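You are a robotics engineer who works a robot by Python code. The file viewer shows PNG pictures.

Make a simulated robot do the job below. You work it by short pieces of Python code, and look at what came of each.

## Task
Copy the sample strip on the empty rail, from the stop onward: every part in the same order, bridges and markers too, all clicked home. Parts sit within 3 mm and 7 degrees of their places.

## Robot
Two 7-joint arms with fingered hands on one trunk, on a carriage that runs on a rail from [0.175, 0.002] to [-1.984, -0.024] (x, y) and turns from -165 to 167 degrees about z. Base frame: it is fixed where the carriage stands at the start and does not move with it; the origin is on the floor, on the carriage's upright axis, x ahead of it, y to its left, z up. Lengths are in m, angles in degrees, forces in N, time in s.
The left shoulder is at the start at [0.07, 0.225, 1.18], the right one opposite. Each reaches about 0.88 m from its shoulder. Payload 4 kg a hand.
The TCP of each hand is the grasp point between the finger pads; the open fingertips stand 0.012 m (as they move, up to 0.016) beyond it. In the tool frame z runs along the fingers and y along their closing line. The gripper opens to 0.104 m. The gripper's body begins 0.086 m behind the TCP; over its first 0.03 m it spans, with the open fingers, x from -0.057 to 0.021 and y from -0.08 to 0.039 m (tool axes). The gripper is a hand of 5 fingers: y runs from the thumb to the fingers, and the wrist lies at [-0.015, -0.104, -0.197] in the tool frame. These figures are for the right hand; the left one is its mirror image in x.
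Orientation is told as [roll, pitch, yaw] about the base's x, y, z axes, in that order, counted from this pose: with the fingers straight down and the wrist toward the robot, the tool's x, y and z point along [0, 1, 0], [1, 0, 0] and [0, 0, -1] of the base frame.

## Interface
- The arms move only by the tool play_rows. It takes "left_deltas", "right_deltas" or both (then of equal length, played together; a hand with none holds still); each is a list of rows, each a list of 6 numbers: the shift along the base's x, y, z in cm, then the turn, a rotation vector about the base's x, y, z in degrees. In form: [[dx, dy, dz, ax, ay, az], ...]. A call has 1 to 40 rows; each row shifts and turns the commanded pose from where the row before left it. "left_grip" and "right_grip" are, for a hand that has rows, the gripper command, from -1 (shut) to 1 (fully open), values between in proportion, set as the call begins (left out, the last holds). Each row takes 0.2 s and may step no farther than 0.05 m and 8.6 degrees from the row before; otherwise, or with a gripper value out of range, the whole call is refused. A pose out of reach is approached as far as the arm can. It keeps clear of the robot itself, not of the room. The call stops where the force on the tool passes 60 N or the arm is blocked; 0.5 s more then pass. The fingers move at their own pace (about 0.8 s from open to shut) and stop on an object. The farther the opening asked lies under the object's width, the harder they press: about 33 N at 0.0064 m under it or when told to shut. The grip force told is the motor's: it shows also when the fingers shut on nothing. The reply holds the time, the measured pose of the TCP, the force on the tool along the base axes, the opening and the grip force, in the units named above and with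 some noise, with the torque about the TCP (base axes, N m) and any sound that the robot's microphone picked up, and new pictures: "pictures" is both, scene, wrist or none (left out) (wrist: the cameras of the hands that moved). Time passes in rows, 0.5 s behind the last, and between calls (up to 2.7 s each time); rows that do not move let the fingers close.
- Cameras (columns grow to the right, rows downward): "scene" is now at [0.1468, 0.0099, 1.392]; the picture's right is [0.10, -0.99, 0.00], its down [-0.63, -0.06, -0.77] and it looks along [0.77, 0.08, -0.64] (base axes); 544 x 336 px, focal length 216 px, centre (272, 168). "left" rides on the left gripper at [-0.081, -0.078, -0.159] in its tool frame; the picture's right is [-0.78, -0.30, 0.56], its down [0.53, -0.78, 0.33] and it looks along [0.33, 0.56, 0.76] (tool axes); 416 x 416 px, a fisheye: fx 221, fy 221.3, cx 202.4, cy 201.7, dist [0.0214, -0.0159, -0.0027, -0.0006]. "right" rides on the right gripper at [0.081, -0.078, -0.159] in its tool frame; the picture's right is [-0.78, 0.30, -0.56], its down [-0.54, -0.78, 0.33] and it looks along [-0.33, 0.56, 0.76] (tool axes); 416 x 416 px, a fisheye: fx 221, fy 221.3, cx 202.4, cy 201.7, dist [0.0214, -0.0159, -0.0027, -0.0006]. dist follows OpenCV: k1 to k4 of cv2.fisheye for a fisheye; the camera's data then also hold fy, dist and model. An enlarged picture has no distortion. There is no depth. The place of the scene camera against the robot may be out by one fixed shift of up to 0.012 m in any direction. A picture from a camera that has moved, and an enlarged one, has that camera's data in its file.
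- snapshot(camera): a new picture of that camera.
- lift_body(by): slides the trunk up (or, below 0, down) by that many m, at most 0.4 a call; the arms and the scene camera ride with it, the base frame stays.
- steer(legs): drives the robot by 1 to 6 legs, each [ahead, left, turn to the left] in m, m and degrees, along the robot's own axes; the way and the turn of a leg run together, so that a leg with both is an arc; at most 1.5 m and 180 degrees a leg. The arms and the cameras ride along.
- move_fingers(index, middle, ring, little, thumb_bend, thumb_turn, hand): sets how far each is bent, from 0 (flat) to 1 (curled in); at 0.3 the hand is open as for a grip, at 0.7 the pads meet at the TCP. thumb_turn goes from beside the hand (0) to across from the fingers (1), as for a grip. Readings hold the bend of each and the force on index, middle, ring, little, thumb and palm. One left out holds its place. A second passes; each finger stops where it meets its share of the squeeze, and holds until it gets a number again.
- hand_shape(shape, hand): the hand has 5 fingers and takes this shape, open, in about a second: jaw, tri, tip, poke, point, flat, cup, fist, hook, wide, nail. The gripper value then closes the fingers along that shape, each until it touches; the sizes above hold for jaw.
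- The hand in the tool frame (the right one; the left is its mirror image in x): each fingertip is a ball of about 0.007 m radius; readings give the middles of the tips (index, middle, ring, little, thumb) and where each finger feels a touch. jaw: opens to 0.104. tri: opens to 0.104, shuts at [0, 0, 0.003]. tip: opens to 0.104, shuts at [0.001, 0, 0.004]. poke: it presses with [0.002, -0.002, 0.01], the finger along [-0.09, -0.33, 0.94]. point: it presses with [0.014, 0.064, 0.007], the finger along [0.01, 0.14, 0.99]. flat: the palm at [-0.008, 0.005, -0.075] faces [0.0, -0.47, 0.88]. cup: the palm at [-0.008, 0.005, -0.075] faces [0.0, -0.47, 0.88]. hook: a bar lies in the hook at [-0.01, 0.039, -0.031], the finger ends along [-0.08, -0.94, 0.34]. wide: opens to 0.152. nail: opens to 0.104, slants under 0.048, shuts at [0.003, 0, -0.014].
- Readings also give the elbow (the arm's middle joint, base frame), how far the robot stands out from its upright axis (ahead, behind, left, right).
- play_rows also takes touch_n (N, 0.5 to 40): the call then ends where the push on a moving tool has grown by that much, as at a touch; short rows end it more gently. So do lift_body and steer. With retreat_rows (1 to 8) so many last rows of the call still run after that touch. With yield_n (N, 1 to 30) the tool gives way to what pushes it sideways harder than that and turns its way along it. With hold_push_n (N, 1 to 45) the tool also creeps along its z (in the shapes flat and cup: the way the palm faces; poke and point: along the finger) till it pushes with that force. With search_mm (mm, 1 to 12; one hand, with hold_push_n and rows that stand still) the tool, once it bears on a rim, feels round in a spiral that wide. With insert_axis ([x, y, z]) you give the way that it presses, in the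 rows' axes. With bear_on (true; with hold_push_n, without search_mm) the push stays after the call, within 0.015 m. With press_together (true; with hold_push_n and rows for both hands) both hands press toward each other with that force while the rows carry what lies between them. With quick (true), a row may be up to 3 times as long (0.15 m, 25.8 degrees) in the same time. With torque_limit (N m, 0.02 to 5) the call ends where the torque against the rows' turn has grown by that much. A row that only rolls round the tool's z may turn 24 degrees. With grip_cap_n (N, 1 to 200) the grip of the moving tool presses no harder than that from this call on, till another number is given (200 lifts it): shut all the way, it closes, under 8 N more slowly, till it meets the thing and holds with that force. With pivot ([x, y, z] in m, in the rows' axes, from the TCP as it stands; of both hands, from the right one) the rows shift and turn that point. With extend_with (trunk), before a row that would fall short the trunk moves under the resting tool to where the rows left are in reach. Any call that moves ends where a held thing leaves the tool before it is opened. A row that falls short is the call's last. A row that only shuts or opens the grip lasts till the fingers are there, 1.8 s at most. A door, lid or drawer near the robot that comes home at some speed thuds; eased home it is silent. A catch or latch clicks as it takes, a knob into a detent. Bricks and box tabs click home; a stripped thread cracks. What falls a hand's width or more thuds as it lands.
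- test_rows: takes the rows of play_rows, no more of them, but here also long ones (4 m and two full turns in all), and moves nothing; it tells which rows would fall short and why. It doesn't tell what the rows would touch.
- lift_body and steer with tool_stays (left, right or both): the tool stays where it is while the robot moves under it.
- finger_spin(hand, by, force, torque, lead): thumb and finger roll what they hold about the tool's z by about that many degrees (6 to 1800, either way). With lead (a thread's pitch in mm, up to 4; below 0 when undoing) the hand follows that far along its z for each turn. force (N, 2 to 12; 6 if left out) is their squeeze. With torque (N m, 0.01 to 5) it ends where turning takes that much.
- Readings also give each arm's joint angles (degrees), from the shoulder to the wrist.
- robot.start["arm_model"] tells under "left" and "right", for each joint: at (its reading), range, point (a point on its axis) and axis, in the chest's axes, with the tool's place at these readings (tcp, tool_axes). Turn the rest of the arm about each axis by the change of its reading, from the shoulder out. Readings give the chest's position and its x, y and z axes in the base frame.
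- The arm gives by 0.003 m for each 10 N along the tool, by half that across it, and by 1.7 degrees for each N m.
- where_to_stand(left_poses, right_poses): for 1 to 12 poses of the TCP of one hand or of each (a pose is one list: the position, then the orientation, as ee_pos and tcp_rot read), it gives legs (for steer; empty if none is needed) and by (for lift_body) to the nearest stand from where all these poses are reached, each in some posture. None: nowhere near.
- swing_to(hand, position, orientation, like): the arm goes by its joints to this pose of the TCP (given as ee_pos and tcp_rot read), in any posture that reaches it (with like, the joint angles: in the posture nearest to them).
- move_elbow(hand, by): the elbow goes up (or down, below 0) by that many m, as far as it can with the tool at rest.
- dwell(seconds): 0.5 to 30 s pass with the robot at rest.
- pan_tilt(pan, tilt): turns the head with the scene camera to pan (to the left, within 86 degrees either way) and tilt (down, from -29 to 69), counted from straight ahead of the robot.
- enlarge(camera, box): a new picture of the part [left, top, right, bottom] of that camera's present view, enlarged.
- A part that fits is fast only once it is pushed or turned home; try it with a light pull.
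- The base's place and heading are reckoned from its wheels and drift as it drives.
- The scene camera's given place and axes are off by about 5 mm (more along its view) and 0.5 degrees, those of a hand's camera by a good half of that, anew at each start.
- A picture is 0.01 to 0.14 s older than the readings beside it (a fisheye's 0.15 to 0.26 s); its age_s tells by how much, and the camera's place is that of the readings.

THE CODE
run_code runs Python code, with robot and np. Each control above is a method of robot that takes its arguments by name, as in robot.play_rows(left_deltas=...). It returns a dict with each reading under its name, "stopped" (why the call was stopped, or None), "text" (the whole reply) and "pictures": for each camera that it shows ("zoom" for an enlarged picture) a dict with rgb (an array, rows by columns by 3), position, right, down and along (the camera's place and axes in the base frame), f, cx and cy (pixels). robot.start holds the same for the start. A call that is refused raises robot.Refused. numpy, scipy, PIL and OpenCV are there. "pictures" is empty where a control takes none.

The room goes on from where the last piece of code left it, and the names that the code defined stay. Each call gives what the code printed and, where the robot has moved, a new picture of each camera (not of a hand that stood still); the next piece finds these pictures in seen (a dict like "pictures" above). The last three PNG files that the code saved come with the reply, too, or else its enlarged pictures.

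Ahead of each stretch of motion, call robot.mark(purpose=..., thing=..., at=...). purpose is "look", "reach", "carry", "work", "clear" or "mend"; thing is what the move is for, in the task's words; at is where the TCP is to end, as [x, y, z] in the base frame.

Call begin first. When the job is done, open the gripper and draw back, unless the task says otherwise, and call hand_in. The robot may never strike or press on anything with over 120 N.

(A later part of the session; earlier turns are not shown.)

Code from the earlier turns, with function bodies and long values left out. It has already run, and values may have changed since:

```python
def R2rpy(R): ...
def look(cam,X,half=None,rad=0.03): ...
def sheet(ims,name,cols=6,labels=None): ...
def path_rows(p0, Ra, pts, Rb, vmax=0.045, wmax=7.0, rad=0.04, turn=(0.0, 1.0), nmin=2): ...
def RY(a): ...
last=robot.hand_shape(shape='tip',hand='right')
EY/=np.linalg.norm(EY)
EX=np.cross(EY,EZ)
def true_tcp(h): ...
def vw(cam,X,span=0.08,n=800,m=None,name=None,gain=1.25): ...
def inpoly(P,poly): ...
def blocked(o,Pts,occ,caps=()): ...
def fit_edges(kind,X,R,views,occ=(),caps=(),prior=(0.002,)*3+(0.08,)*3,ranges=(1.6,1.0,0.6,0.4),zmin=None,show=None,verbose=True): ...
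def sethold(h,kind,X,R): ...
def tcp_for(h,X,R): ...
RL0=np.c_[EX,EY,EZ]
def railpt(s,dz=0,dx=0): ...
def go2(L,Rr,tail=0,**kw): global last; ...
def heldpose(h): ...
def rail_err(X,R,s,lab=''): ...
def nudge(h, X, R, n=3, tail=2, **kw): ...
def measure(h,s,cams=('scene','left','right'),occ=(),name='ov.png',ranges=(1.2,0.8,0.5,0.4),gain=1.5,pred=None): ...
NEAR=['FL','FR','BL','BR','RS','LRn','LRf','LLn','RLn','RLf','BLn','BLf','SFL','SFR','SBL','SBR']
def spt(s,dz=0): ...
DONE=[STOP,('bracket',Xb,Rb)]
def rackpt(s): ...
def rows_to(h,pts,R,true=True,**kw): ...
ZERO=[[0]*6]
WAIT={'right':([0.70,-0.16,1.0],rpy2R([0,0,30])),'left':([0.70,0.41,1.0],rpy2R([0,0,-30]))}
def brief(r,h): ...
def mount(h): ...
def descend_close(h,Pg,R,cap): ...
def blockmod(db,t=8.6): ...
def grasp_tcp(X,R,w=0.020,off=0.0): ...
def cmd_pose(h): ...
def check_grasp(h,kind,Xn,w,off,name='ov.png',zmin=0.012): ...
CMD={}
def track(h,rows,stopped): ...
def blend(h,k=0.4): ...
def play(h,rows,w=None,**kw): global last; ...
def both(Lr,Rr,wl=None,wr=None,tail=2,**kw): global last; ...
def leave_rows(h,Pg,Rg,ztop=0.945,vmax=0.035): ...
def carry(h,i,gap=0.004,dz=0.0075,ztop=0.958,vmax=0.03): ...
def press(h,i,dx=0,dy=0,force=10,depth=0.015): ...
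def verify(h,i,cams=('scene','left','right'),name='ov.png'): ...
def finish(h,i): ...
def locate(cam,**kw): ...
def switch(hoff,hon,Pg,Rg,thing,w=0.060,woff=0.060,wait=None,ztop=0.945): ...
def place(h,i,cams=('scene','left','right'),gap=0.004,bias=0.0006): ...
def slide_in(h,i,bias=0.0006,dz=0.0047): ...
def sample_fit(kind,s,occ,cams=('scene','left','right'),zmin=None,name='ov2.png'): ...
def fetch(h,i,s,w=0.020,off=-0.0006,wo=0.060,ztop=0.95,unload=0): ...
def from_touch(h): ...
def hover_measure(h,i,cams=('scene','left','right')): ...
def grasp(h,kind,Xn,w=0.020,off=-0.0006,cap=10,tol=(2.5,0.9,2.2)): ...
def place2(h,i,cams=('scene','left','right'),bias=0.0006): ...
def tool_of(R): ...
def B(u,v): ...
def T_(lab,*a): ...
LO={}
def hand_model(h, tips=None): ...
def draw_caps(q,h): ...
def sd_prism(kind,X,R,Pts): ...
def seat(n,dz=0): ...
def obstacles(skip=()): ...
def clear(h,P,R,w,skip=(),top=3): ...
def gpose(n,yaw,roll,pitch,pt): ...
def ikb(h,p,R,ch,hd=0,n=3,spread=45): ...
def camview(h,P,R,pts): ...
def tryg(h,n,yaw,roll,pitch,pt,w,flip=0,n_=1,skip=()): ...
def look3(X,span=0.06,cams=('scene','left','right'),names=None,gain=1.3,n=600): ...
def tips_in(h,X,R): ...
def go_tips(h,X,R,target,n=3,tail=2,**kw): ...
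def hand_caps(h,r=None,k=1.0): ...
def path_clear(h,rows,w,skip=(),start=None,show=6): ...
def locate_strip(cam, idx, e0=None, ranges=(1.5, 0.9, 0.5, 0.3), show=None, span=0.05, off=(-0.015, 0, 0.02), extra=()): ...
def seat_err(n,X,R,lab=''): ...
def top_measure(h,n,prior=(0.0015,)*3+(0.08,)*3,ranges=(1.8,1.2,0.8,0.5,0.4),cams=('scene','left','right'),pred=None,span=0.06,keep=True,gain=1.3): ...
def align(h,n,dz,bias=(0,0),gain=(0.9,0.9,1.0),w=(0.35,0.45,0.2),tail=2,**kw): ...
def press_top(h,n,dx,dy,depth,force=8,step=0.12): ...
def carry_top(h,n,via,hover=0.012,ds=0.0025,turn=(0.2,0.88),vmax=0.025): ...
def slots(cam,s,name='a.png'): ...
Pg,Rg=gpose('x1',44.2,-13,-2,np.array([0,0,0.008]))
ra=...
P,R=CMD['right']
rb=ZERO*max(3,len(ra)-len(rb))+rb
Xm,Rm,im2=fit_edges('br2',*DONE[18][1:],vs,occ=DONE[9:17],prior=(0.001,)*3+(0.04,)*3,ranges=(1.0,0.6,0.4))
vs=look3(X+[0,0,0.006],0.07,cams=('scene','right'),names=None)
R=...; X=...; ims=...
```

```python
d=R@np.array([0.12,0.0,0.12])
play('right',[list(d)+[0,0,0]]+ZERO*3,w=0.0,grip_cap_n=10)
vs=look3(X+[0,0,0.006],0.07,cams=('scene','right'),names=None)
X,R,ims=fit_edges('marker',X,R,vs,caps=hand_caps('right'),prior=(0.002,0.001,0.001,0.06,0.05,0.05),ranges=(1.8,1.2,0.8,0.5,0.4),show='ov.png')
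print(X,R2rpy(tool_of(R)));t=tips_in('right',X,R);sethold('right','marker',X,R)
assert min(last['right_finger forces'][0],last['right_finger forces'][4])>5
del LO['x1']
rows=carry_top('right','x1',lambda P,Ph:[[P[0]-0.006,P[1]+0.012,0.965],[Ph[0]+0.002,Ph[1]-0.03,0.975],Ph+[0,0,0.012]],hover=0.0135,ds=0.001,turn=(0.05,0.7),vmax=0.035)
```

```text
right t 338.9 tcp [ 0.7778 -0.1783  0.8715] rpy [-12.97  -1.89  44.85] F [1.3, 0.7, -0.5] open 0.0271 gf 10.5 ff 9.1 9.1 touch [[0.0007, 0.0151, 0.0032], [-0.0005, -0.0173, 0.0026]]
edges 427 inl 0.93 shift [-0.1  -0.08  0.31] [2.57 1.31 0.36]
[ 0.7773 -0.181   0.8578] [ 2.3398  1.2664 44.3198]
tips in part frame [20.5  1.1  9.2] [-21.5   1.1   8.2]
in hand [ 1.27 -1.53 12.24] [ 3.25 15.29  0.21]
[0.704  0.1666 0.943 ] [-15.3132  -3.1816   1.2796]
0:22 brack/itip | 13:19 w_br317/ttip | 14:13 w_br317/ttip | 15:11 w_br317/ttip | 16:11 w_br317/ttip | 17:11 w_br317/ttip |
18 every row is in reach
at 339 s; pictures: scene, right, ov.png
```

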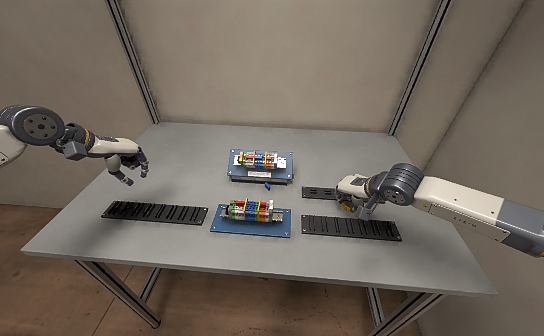

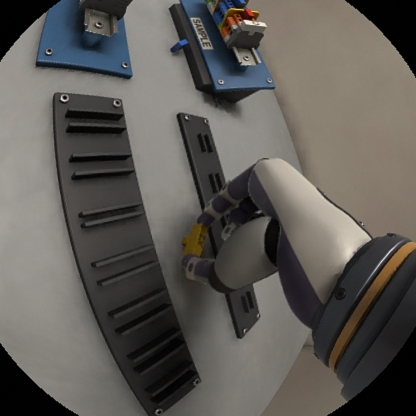

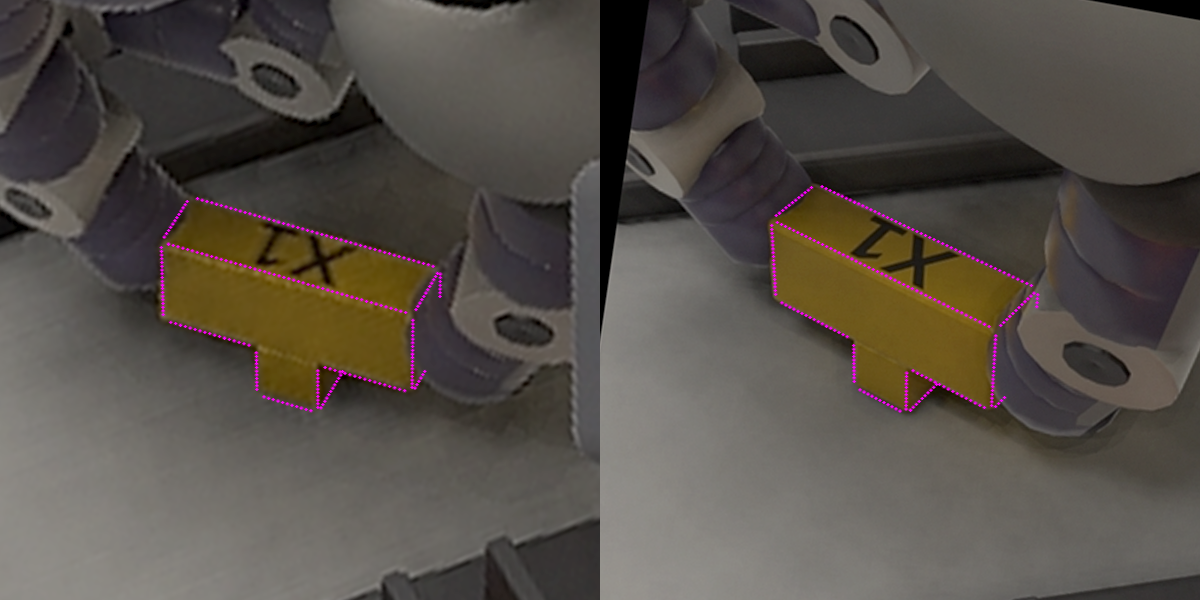

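```python
t=robot.test_rows(right_deltas=rows+[[0,0,-0.9,0,0,0]]*2)['text'];print(t[:100]);assert t.startswith('every')
robot.mark(purpose='carry',thing='X1 marker',at=list(map(float,tcp_for('right',seat('x1'),RL0)[0])))
play('right',rows)
X,R,d,a=top_measure('right','x1',gain=1.3);t=tips_in('right',X,R);print(last['right_joint angles'])
```

```text
every row is in reach
right fingertips at the last pose, as now bent (base frame): [[0.725, 0.168, 0
right t 342.6 tcp [0.7043 0.1676 0.9436] rpy [-15.43  -3.11   0.97] F [0.1, 1.0, 0.3] open 0.0264 gf 9.5 ff 9.1 9.0 touch [[-0.0002, 0.016, 0.0042], [0.0008, -0.0168, 0.0031]]
pred x1 vs seat: x 2.00 y 2.50 z 12.54 mm; rot [-0.12 -0.02 -0.18]
edges 614 inl 0.87 shift [-0.69  0.36 -0.17] [-1.21 -0.63 -0.57]
in hand [ 1.66 -1.29 12.27] [ 2.7  14.06  0.82]
fit x1 vs seat: x 1.32 y 2.85 z 12.37 mm; rot [-1.33 -0.65 -0.75]
tips in part frame [21.2  1.1  9.9] [-21.5   1.    7.8]
[85.5, -15.6, -94.6, 72.4, -134.3, 96.9, -98.7]
at 343 s; pictures: scene, right, ov.png
```

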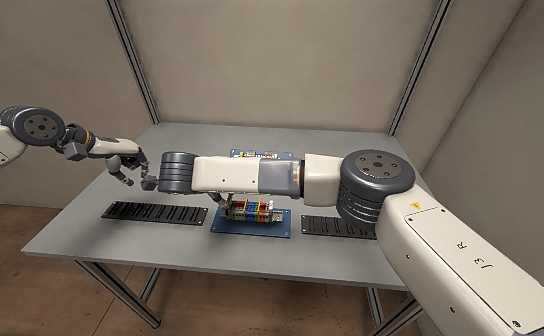

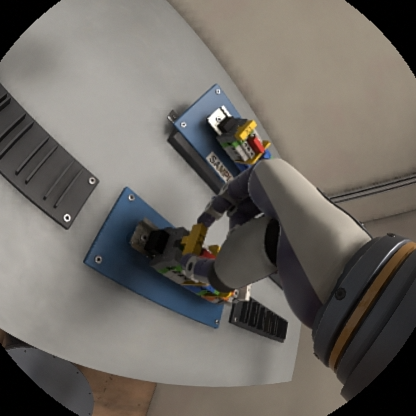

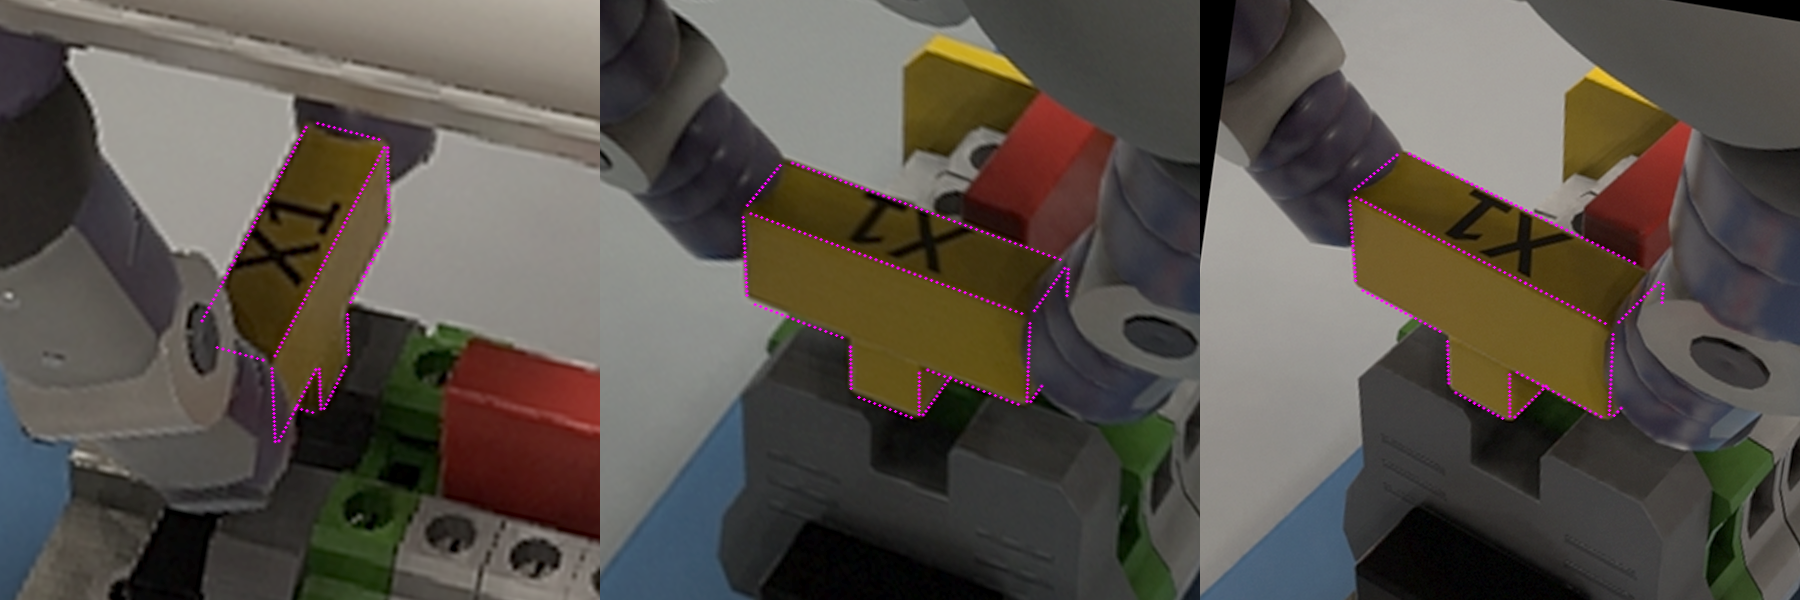

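```python
align('right','x1',0.0096,bias=(0,0.0002),gain=(0.8,0.8,0.8))
X,R,d,a=top_measure('right','x1',prior=(0.0015,)*3+(0.03,)*3,ranges=(1.4,1.0,0.6,0.4))
if abs(d[0])<1.6 and abs(d[1])<1.6 and np.abs(a).max()<3 and d[2]>7:
    ok=press_top('right','x1',-d[0]*0.9,(0.2-d[1])*0.9,(d[2]+3.0)/1000,force=8)
    X,R,d,a=top_measure('right','x1',prior=(0.0015,)*3+(0.04,)*3,ranges=(1.4,1.0,0.6,0.4))
```

```text
align [-1.19 -2.89 -2.75] [1.06 0.53 0.6 ]
right t 343.7 tcp [0.705  0.1649 0.9404] rpy [-14.39  -2.58   1.51] F [-0.1, 0.1, 0.9] open 0.0264 gf 10.3 ff 8.9 9.0 touch [[0.0008, 0.0156, 0.0048], [0.0011, -0.0158, 0.0023]]
pred x1 vs seat: x 1.86 y -0.48 z 10.08 mm; rot [-0.34 -0.11 -0.21]
edges 602 inl 0.84 shift [-1.36  0.35  0.27] [-1.1  -0.37 -0.21]
in hand [ 1.95 -1.64 11.86] [ 2.36 12.95  1.05]
fit x1 vs seat: x 0.50 y -0.12 z 10.35 mm; rot [-1.44 -0.47 -0.42]
right t 346.7 tcp [0.7044 0.1661 0.9292] rpy [-14.34  -2.72   1.6 ] F [0.0, 0.3, 3.7] open 0.0264 gf 10.2 ff 9.7 9.5 touch [[-0.0003, 0.0168, 0.0046], [0.0003, -0.0161, 0.0029]]
   >> heard: snap
pred x1 vs seat: x 1.38 y -0.59 z -0.52 mm; rot [-1.42 -0.57 -0.39]
edges 590 inl 0.82 shift [-0.71  0.15  0.67] [0.66 0.24 0.46]
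in hand [ 1.95 -0.53 11.14] [ 2.55 13.63  0.58]
fit x1 vs seat: x 0.66 y -0.42 z 0.14 mm; rot [-0.76 -0.32  0.07]
at 347 s; pictures: scene, right, ov.png
```

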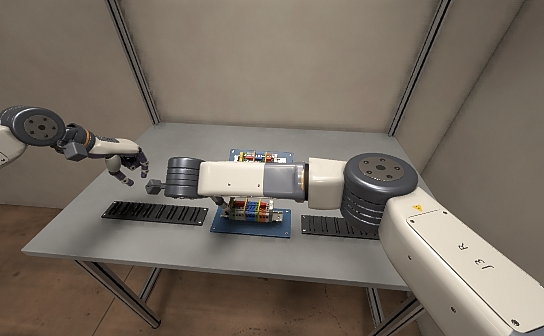

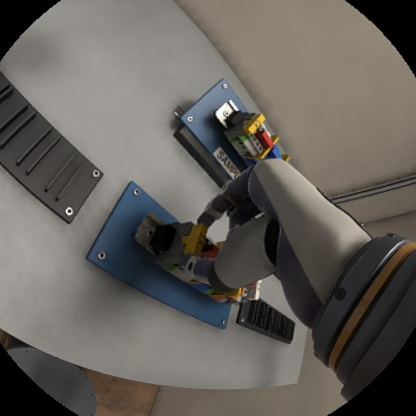

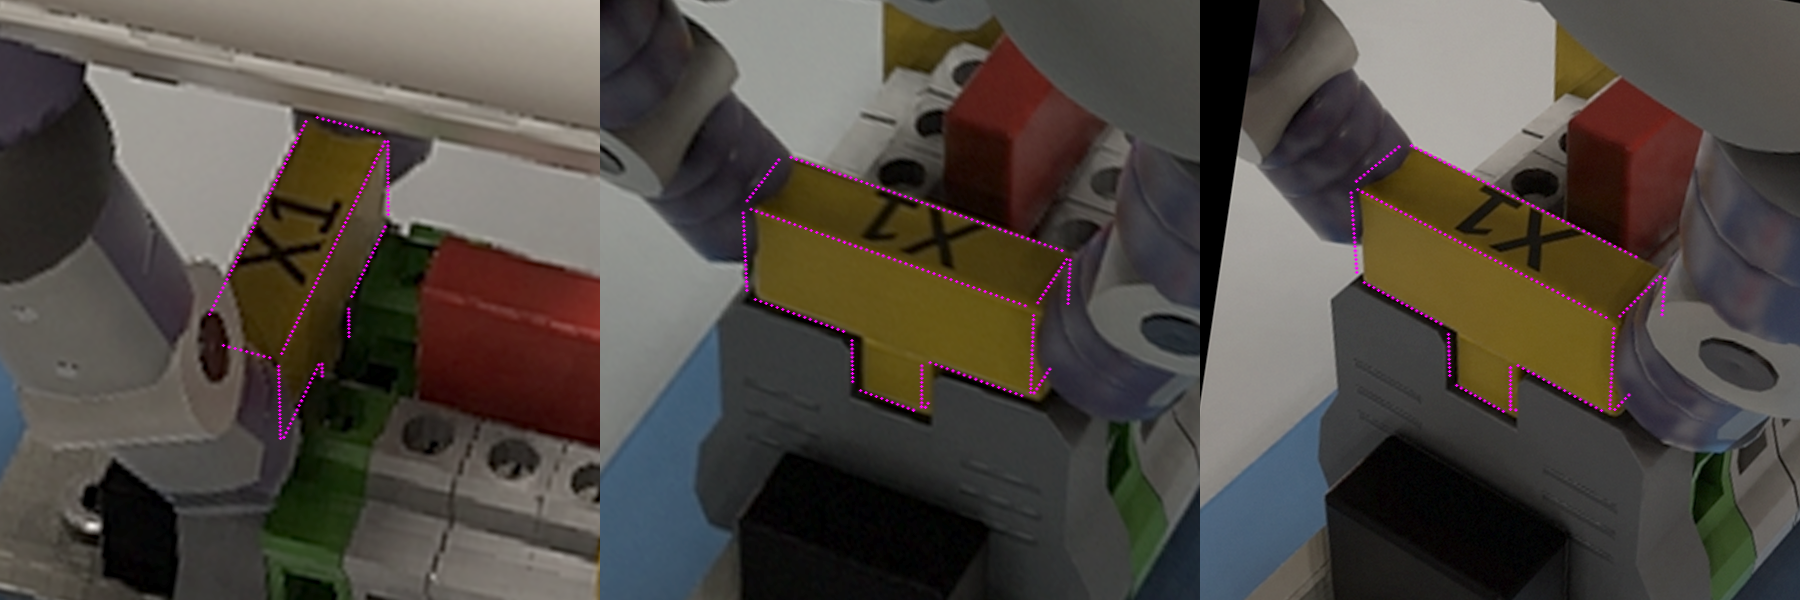

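```python
DONE.append(('marker',X.copy(),R.copy()))
for roll,pitch in ((18,-5.5),(22,-5.5),(26,-5.5),(30,-5.5)):
    P,R_=gpose('blue',-50.2,roll,pitch,np.array([0,0,0.0163]));print(roll,clear('right',P,R_,0.016,skip=('blue','table'),top=5))
    tryg('right','blue',-50.2,roll,pitch,[0,0,0.0163],0.016,0,n_=1)
Pg,Rg=gpose('blue',-50.2,25,-5.5,np.array([0,0,0.0163]))
for off in ((-0.02,0,0.03),(-0.03,-0.0,0.035),(-0.012,-0.01,0.018),(-0.008,-0.007,0.016)):
    print(off,clear('right',Pg+off,Rg,0.04,skip=('table',),top=2),clear('right',Pg+off,Rg,0.016,skip=('table',),top=3))
```

```text
18 [(4.4, 's_x2', 'iprox'), (4.9, 's_plate', 'imid'), (5.8, 's_bracket', 'iprox'), (7.4, 's_block', 'iprox'), (7.6, 'stand', 'itip')]
right blue -50.2 18 -5.5 [(4.4, 's_x2', 'iprox'), (4.9, 's_plate', 'imid'), (5.8, 's_bracket', 'iprox')] m13(j2) m15(j2) | place [18. -5. -1.] [(3.4, 'w_block8', 'ttip'), (4.2, 'w_block7', 'ttip')] m28(j5)
22 [(5.5, 's_plate', 'imid'), (7.6, 'stand', 'itip'), (9.2, 's_x2', 'iprox'), (9.8, 's_bracket', 'iprox'), (11.9, 's_block', 'iprox')]
right blue -50.2 22 -5.5 [(5.5, 's_plate', 'imid'), (7.6, 'stand', 'itip'), (9.2, 's_x2', 'iprox')] m15(j2) m17(j2) | place [22. -5. -1.] [(3.4, 'w_block8', 'ttip'), (4.2, 'w_block7', 'ttip')] m24(j5)
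26 [(6.0, 's_plate', 'imid'), (7.7, 'stand', 'itip'), (13.9, 's_bracket', 'iprox'), (14.5, 's_x2', 'iprox'), (16.4, 's_block', 'iprox')]
right blue -50.2 26 -5.5 [(6.0, 's_plate', 'imid'), (7.7, 'stand', 'itip'), (13.9, 's_bracket', 'iprox')] m16(j2) m18(j2) | place [26. -5. -2.] [(3.5, 'w_block8', 'ttip'), (4.2, 'w_block7', 'ttip')] m21(j5)
30 [(6.6, 's_plate', 'imid'), (7.7, 'stand', 'itip'), (18.2, 's_bracket', 'iprox'), (20.0, 's_x2', 'iprox'), (21.0, 's_block', 'iprox')]
right blue -50.2 30 -5.5 [(6.6, 's_plate', 'imid'), (7.7, 'stand', 'itip'), (18.2, 's_bracket', 'iprox')] m17(j2) m20(j2) | place [30. -5. -2.] [(3.5, 'w_block8', 'ttip'), (4.2, 'w_block7', 'ttip')] m16(j5)
(-0.02, 0, 0.03) [(17.3, 's_bracket', 'iprox'), (17.7, 's_x2', 'iprox')] [(20.3, 's_x2', 'iprox'), (20.4, 's_bracket', 'iprox'), (22.1, 'blue', 'itip')]
(-0.03, -0.0, 0.035) [(24.2, 's_x2', 'iprox'), (25.1, 's_bracket', 'imid')] [(27.6, 's_x2', 'iprox'), (28.7, 'blue', 'itip'), (29.6, 's_bracket', 'iprox')]
(-0.012, -0.01, 0.018) [(16.9, 's_plate', 'itip'), (18.0, 'blue', 'ttip')] [(10.4, 'blue', 'ttip'), (20.8, 's_bracket', 'iprox'), (21.1, 's_x2', 'iprox')]
(-0.008, -0.007, 0.016) [(12.4, 's_plate', 'itip'), (16.6, 'blue', 'ttip')] [(8.3, 'blue', 'ttip'), (16.7, 's_bracket', 'iprox'), (17.1, 's_x2', 'iprox')]
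at 347 s; pictures: none, as the robot has not moved
```

```python
Hb=Pg+np.array([-0.014,-0.011,0.022])
CMD['right']=true_tcp('right');P,R=CMD['right']
rows=[[0,0,0.15,0,0,0]]+ZERO+path_rows(P,R,[[P[0]+0.003,P[1]-0.003,0.975],[0.785,0.06,0.955],Hb],Rg,vmax=0.028,rad=0.035,turn=(0.15,0.8))+ZERO*2
path_clear('right',rows,0.04,skip=('table',));t=robot.test_rows(right_deltas=rows)['text'];print(len(rows),t[:100]);assert t.startswith('every')
robot.mark(purpose='reach',thing='blue 3-pole bridge',at=list(map(float,Pg)))
play('right',rows,w=0.040)
X,R=LO['blue'];cams=[c for c in ('scene','left','right') if look(c,X) is not None];vs=look3(X+[0,0,0.016],0.08,cams=cams,names=None)
X,R,ims=fit_edges('br3',X,R,vs,caps=hand_caps('right'),prior=(0.001,0.001,0.0005,0.003,0.003,0.02),ranges=(1.0,0.6,0.4))
print(X,R2rpy(tool_of(R)),last['right_joint angles']);tips_in('right',X,R)
vs=[vw(c,seat('x1',0.003),0.06,600) for c in ('scene','left')]
Xm,Rm,im2=fit_edges('marker',*DONE[19][1:],vs,occ=DONE[0:4],prior=(0.001,)*3+(0.04,)*3,ranges=(1.0,0.6,0.4));seat_err('x1',Xm,Rm)
sheet(ims+im2,'ov.png',3)
```

```text
0:2 w_marker19/ttip | 1:2 w_marker19/ttip | 2:2 w_marker19/ttip | 3:6 w_marker19/ttip | 4:18 w_marker19/ttip | 6:25 w_br317/ttip | 7:22 w_br317/ttip | 8:22 w_br317/ttip | 9:24 w_plate6/ttip | 16:24 s_bracket/imid | 17:22 s_bracket/imid | 18:22 s_plate/itip | 19:22 s_plate/itip | 20:22 s_plate/itip |
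21 every row is in reach
right fingertips at the last pose, as now bent (base frame): [[0.841, 0.05, 0.
right t 351.0 tcp [0.8271 0.0652 0.8939] rpy [ 25.29  -4.98 -52.54] F [-0.2, 0.4, -0.7] open 0.0398 gf 0.1 ff 0.1 0.1 touch []
edges 418 inl 0.93 shift [ 0.31 -0.   -0.55] [ 0.02 -0.02  0.  ]
[0.8426 0.0758 0.8515] [  0.1189  -0.1828 -50.1549] [79.7, -1.6, -98.8, 70.9, -144.5, 89.1, -40.7]
tips in part frame [ 27.7 -18.1  40.7] [-27.9 -15.9  37.8]
edges 419 inl 0.84 shift [-0.65 -0.26 -0.53] [-1.26 -0.24  0.13]
 x1 vs seat: x 0.02 y -0.69 z -0.40 mm; rot [-2.03 -0.56  0.19]
at 351 s; pictures: scene, right, ov.png
```

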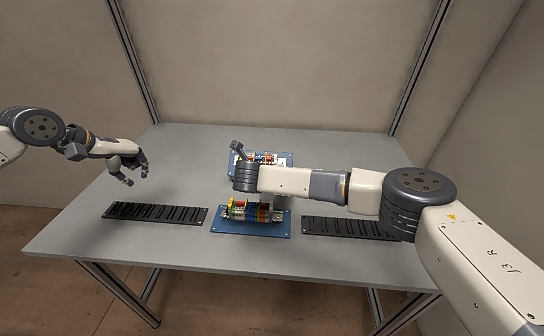

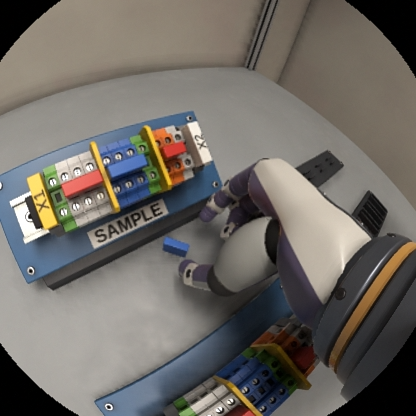

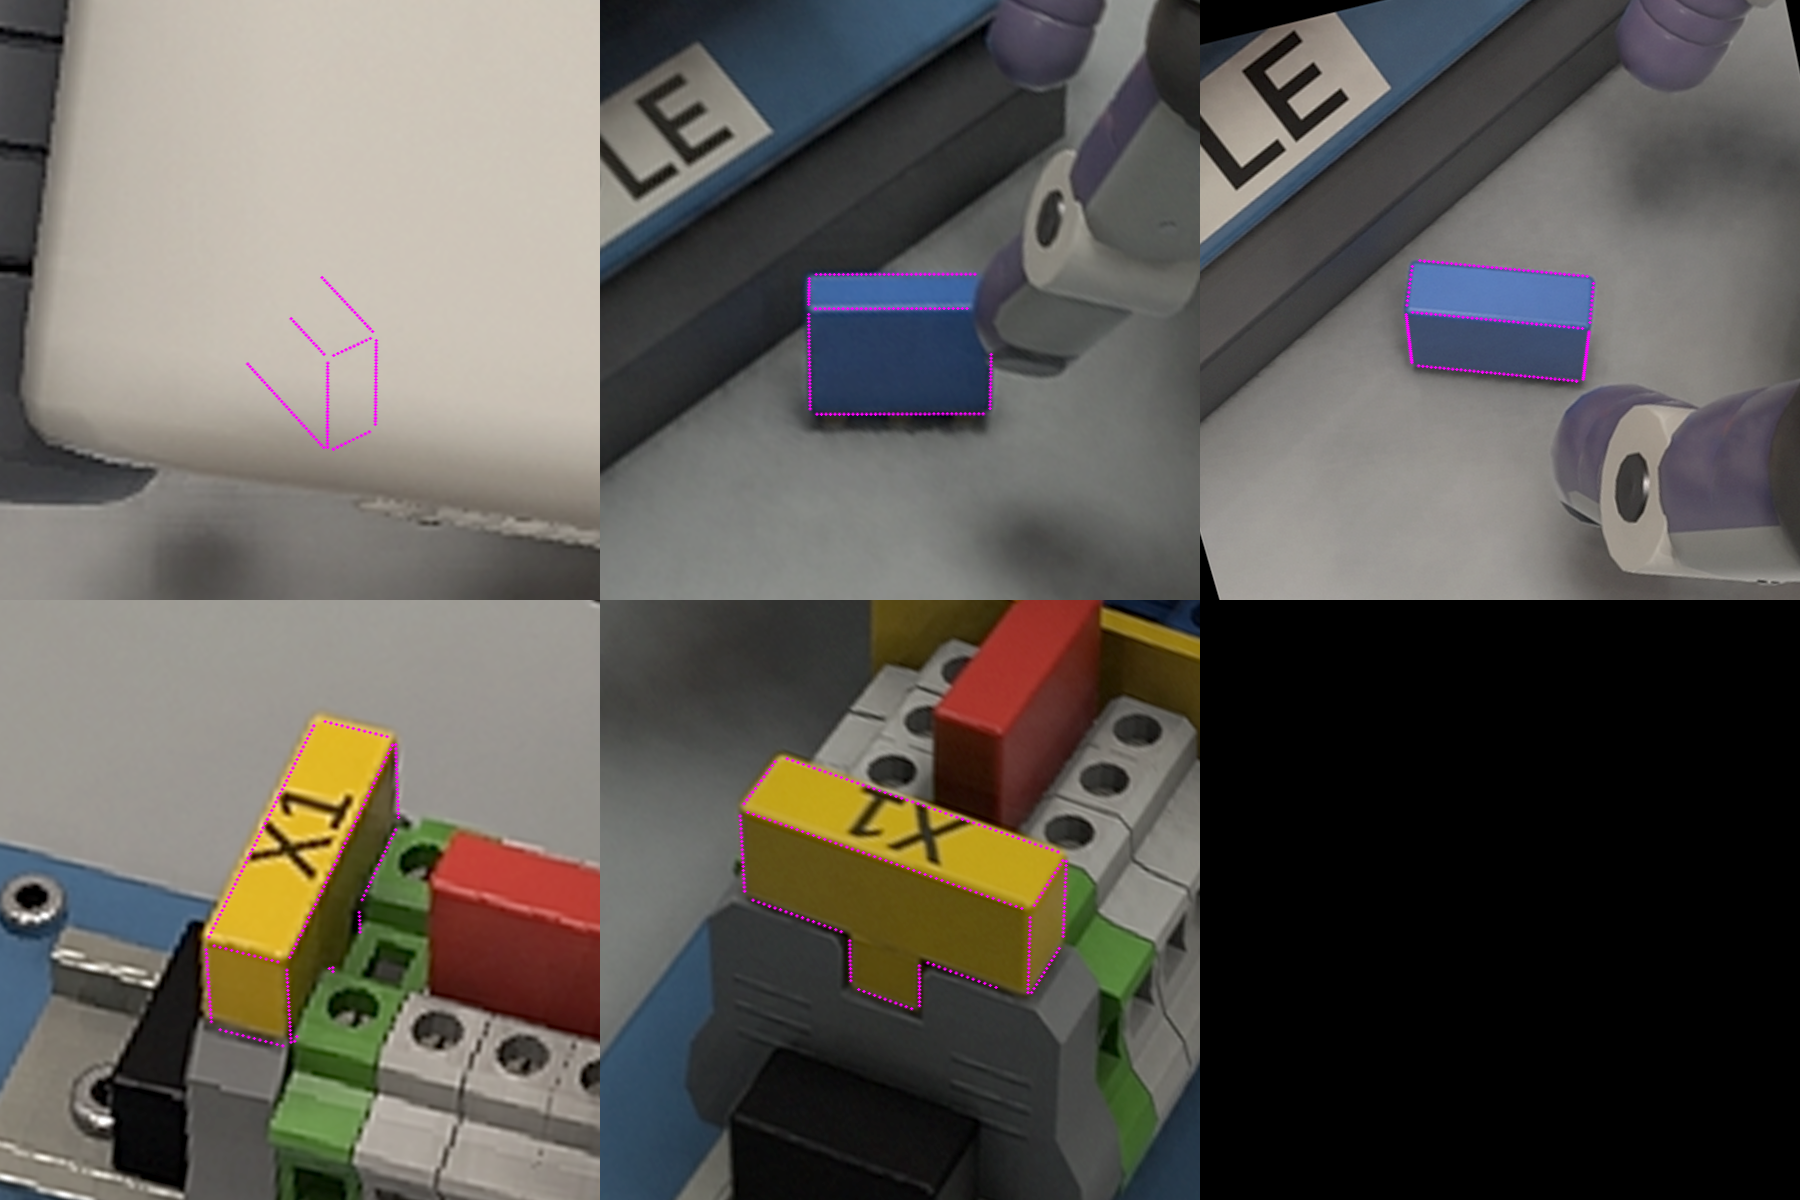

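```python
DONE[19]=('marker',Xm,Rm);X=X+[0,0,0.0002];LO['blue']=(X,R)
t=tips_in('right',X,R);d=R@(np.array([0.5,0.3,16.9])-(t[0]+t[1])/2)/10
rows=[list(d*a)+[0,0,0] for a in (0.08,0.22,0.3,0.26,0.14)]+ZERO*2
path_clear('right',rows,0.017,skip=('table',),start=true_tcp('right'))
play('right',rows,w=0.017,touch_n=3)
vs=look3(X+[0,0,0.012],0.06,cams=('left','right'),names=None)
X,R,ims=fit_edges('br3',X,R,vs,caps=hand_caps('right'),prior=(0.001,0.001,0.0004,0.003,0.003,0.02),ranges=(1.0,0.6,0.4),show='ov.png')
print(X,R2rpy(tool_of(R)));t=tips_in('right',X,R)
```

```text
tips in part frame [ 27.7 -18.1  40.5] [-27.9 -15.9  37.6]
0:13 blue/ttip | 1:8 blue/ttip | 2:4 blue/ttip | 3:2 blue/ttip | 4:2 blue/ttip | 5:2 blue/ttip | 6:2 blue/ttip |
right t 353.1 tcp [0.8407 0.0747 0.8719] rpy [ 25.36  -4.94 -52.53] F [-0.6, 0.1, 1.1] open 0.0172 gf 0.0 ff 0.0 0.1 touch []
right located ['SFL', 'SBR'] [ 1.3 -1.1 -0.1] [-0.06 -0.01  0.05] res max 0.03
edges 172 inl 0.88 shift [0.11 0.69 0.07] [-0.    0.01  0.16]
[0.8432 0.0762 0.8518] [  0.1159  -0.1721 -49.9953]
tips in part frame [17.8 -0.3 18.4] [-15.3  -0.7  16. ]
at 353 s; pictures: scene, right, ov.png
```

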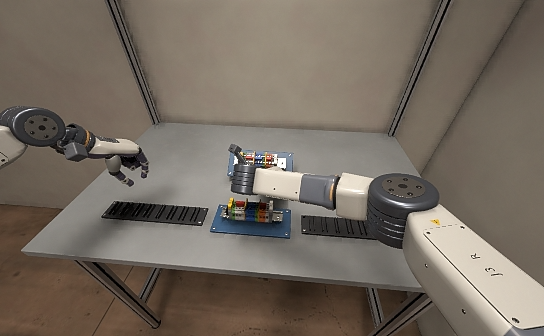

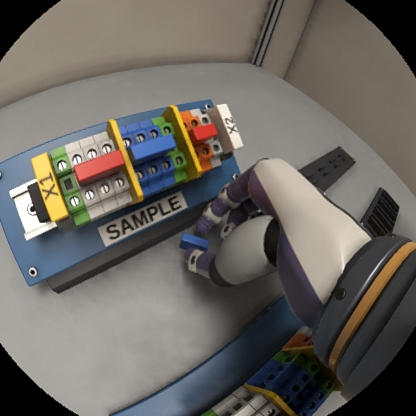

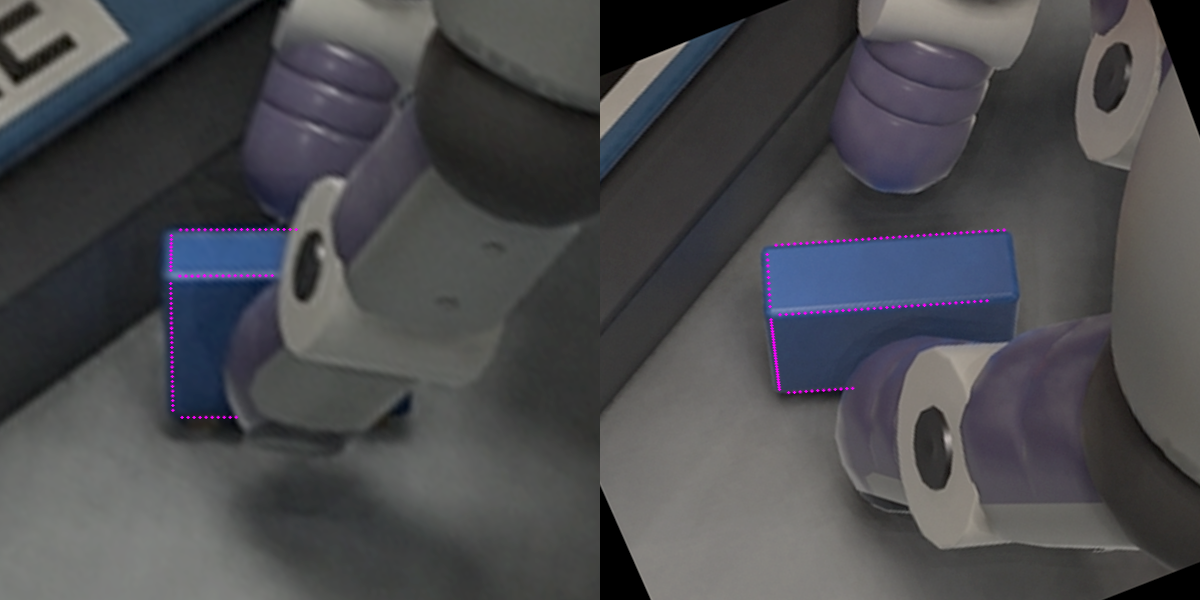

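```python
X,R,ims=fit_edges('br3',X+R@[0,0.0006,0],R,vs,caps=hand_caps('right'),prior=(0.001,0.001,0.0004,0.003,0.003,0.02),ranges=(0.7,0.4));t=tips_in('right',X,R)
d=R@(np.array([0.6,0.0,16.6])-(t[0]+t[1])/2)/10
play('right',[list(d)+[0,0,0]])
play('right',ZERO*3,w=0.0,grip_cap_n=10)
vs=look3(X+[0,0,0.012],0.06,cams=('left','right'),names=None)
X,R,im2=fit_edges('br3',X,R,vs,caps=hand_caps('right'),prior=(0.002,0.001,0.0007,0.05,0.08,0.08),ranges=(1.8,1.2,0.8,0.5,0.4));sheet(ims+im2,'ov.png',2)
print(X,R2rpy(tool_of(R)));t=tips_in('right',X,R);sethold('right','br3',X,R)
```

```text
edges 177 inl 0.88 shift [ 0.02 -0.09  0.  ] [-0.02  0.01  0.17]
tips in part frame [17.8 -0.9 18.4] [-15.3  -1.2  16. ]
right t 353.6 tcp [0.8411 0.0762 0.8723] rpy [ 25.27  -4.92 -52.56] F [-0.4, -0.2, 0.4] open 0.0178 gf 0.0 ff 0.0 0.1 touch []
right t 355.3 tcp [0.841  0.0761 0.8723] rpy [ 25.27  -4.93 -52.58] F [-0.1, 0.7, 0.6] open 0.0044 gf 10.1 ff 9.4 9.4 touch [[0.0008, 0.0053, 0.0027], [-0.0003, -0.0025, 0.003]]
edges 170 inl 0.85 shift [ 1.62 -0.75  0.01] [-1.04 -0.09 -1.62]
[0.844  0.0748 0.8518] [ -0.9465  -0.2633 -51.4536]
tips in part frame [ 8.7  1.6 16.7] [-8.8  0.8 15.9]
in hand [-7.3  -1.08 17.51] [  4.9  -26.16  -0.05]
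at 355 s; pictures: scene, right, ov.png
```

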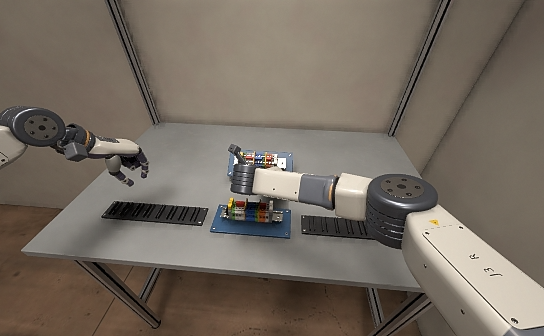

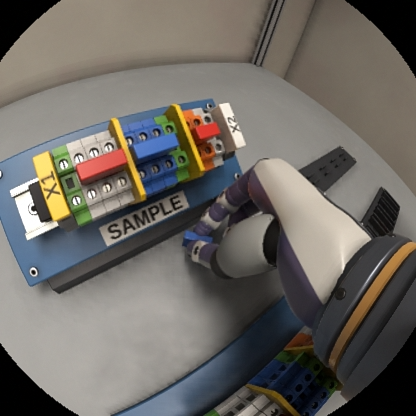

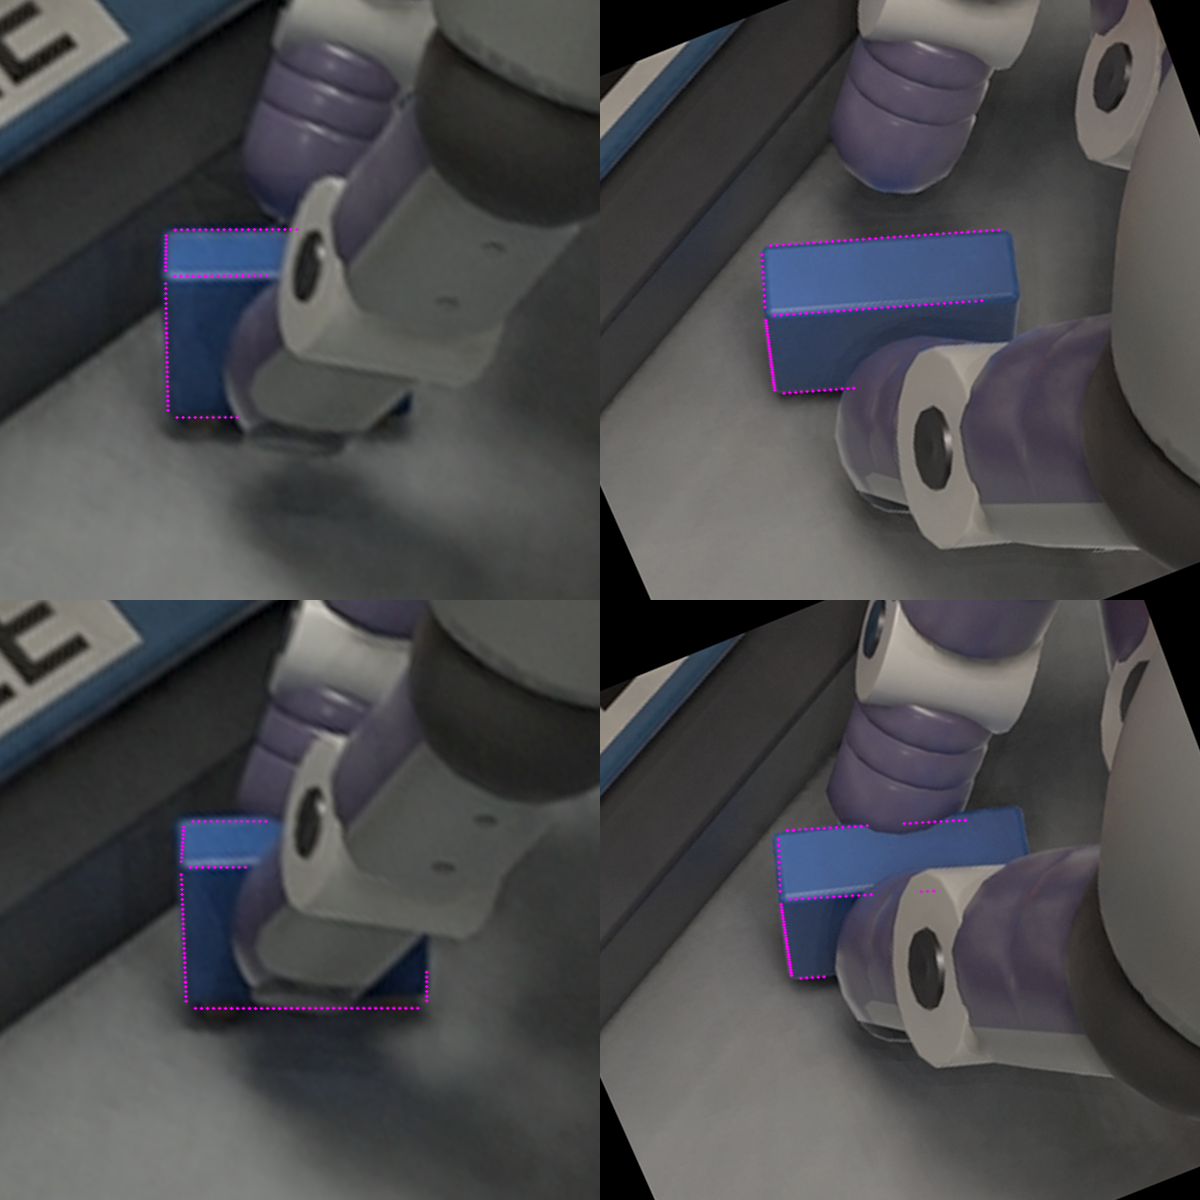

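```python
del LO['blue']
rows=carry_top('right','blue',lambda P,Ph:[P+[-0.022,-0.010,0.04],[0.775,0.075,0.972],[Ph[0]+0.003,Ph[1]-0.002,0.975]],hover=0.0125,ds=-0.003,turn=(0.25,0.88))
Pp,Rp=tcp_for('right',seat('blue'),RL0);print(clear('right',Pp,Rp,0.008,top=5))
robot.mark(purpose='carry',thing='blue 3-pole bridge',at=list(map(float,Pp)))
play('right',rows)
X,R,d,a=top_measure('right','blue',gain=1.6);t=tips_in('right',X,R);print(last['right_joint angles'])
slots('right',0.0002)
```

```text
[0.7034 0.1026 0.946 ] [26.225  -4.7188 -0.5087]
0:10 s_plate/imid | 1:16 s_x2/iprox | 2:19 s_bracket/iprox | 3:23 s_x2/iprox | 12:22 w_br317/ttip | 13:16 w_plate6/ttip | 14:14 w_plate6/ttip | 15:14 w_plate6/ttip | 16:14 w_plate6/ttip |
17 every row is in reach

[(2.8, 'w_block8', 'ttip'), (3.5, 'w_block7', 'ttip'), (3.8, 'w_block9', 'ttip'), (4.6, 'w_plate6', 'ttip'), (9.1, 'w_block10', 'ttip')]
right t 358.8 tcp [0.7026 0.1048 0.9473] rpy [26.05 -4.73 -0.73] F [1.1, -0.6, 0.0] open 0.0044 gf 10.3 ff 9.2 9.2 touch [[0.0011, 0.0051, 0.0036], [-0.0003, -0.0042, 0.0033]]
pred blue vs seat: x -0.43 y -1.01 z 13.71 mm; rot [-0.14 -0.09 -0.25]
edges 298 inl 0.83 shift [-1.49  0.37  0.5 ] [-0.92  0.67  2.49]
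in hand [-6.73 -1.2  17.11] [  6.12 -26.97  -2.39]
fit blue vs seat: x -1.92 y -0.63 z 14.20 mm; rot [-1.05  0.58  2.24]
tips in part frame [ 8.7  0.6 16.2] [-8.8  0.6 15.2]
[86.2, 17.7, -99.3, 107.8, -144.4, 64.3, -65.6]
at 359 s; pictures: scene, right, ov.png, a.png
```

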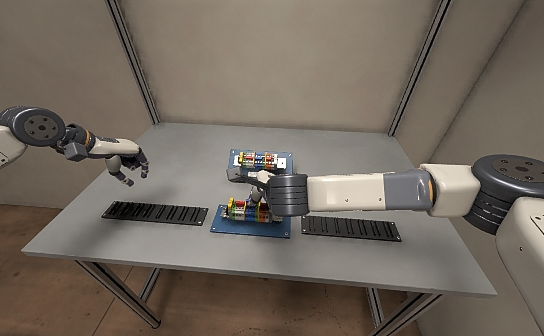

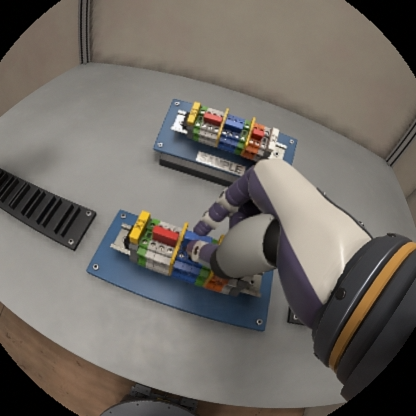

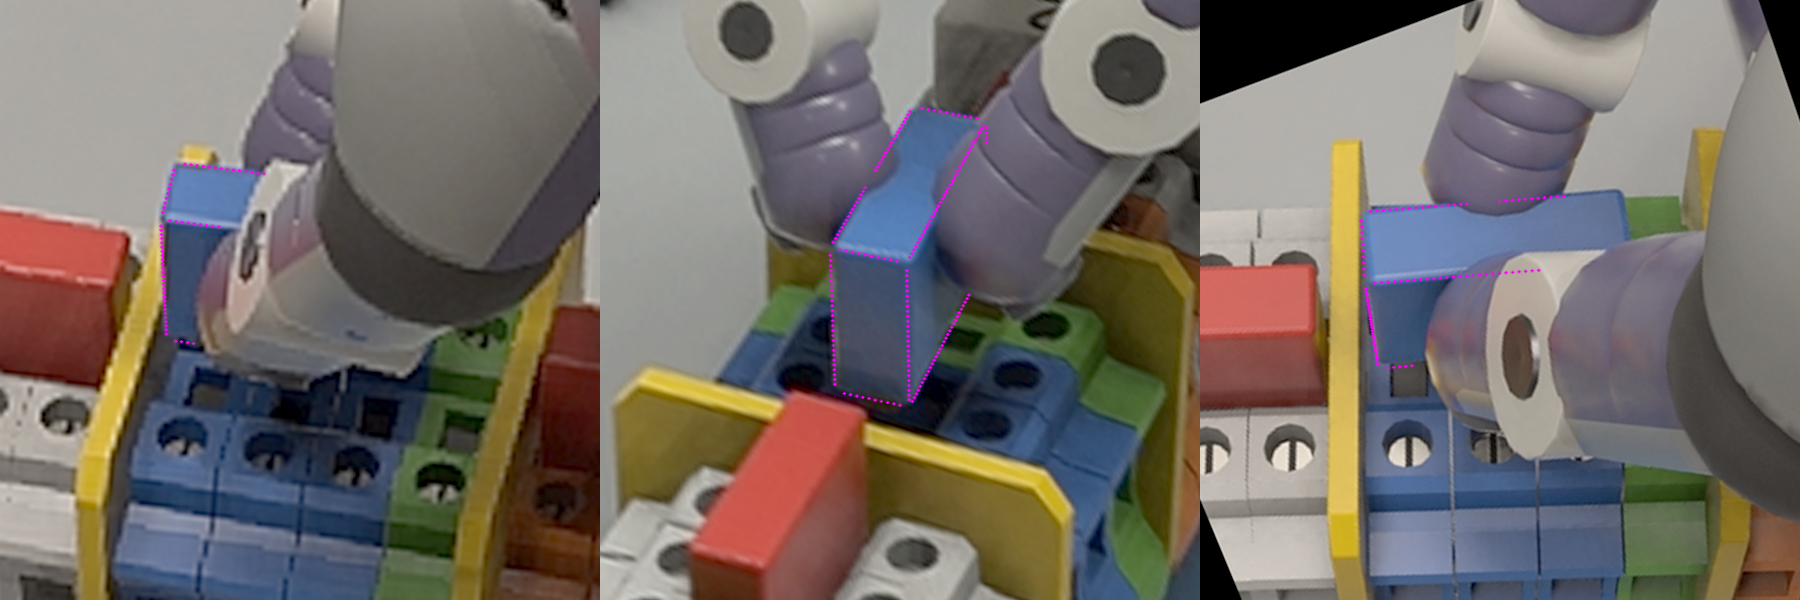

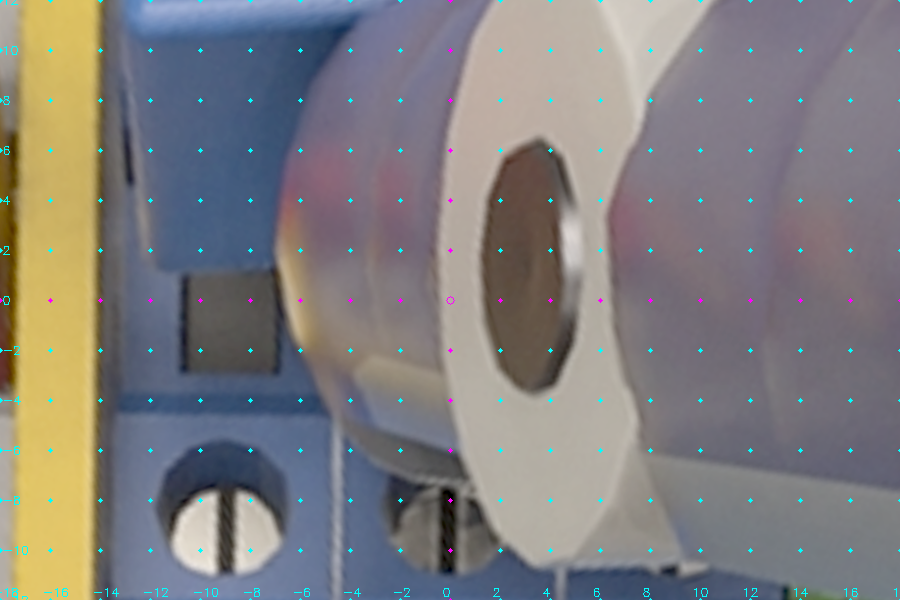

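```python
align('right','blue',0.0058,bias=(0,-0.0002),gain=(0.8,0.8,0.8),w=(0.25,0.3,0.28,0.17))
def top_measure2(h,n,**kw):
    for c in ('scene','left','right'): locate(c,names=NEAR if c!='scene' else None)
    k,X,R=heldpose(h);return top_measure(h,n,pred=(X,R),**kw)
X,R,d,a=top_measure2('right','blue',prior=(0.001,)*3+(0.03,)*3,ranges=(1.2,0.8,0.5,0.4),gain=1.6);t=tips_in('right',X,R)
```

```text
align [ 1.72  0.2  -8.43] [ 0.85 -0.45 -1.8 ]
right t 360.1 tcp [0.7035 0.1065 0.9381] rpy [26.81 -4.95 -2.23] F [0.0, 0.2, -0.2] open 0.0044 gf 10.2 ff 9.2 9.2 touch [[0.0013, 0.0047, 0.0028], [0.0007, -0.0028, 0.0034]]
pred blue vs seat: x -0.11 y -0.20 z 5.61 mm; rot [-0.37  0.39  0.86]
edges 274 inl 0.83 shift [-0.05  0.4   0.25] [ 0.43 -0.14 -0.84]
in hand [-6.26 -1.25 17.06] [  5.79 -26.57  -1.57]
fit blue vs seat: x -0.15 y 0.20 z 5.86 mm; rot [0.06 0.25 0.02]
tips in part frame [ 8.8  0.4 15.9] [-8.8  0.2 15. ]
at 360 s; pictures: scene, right, ov.png
```

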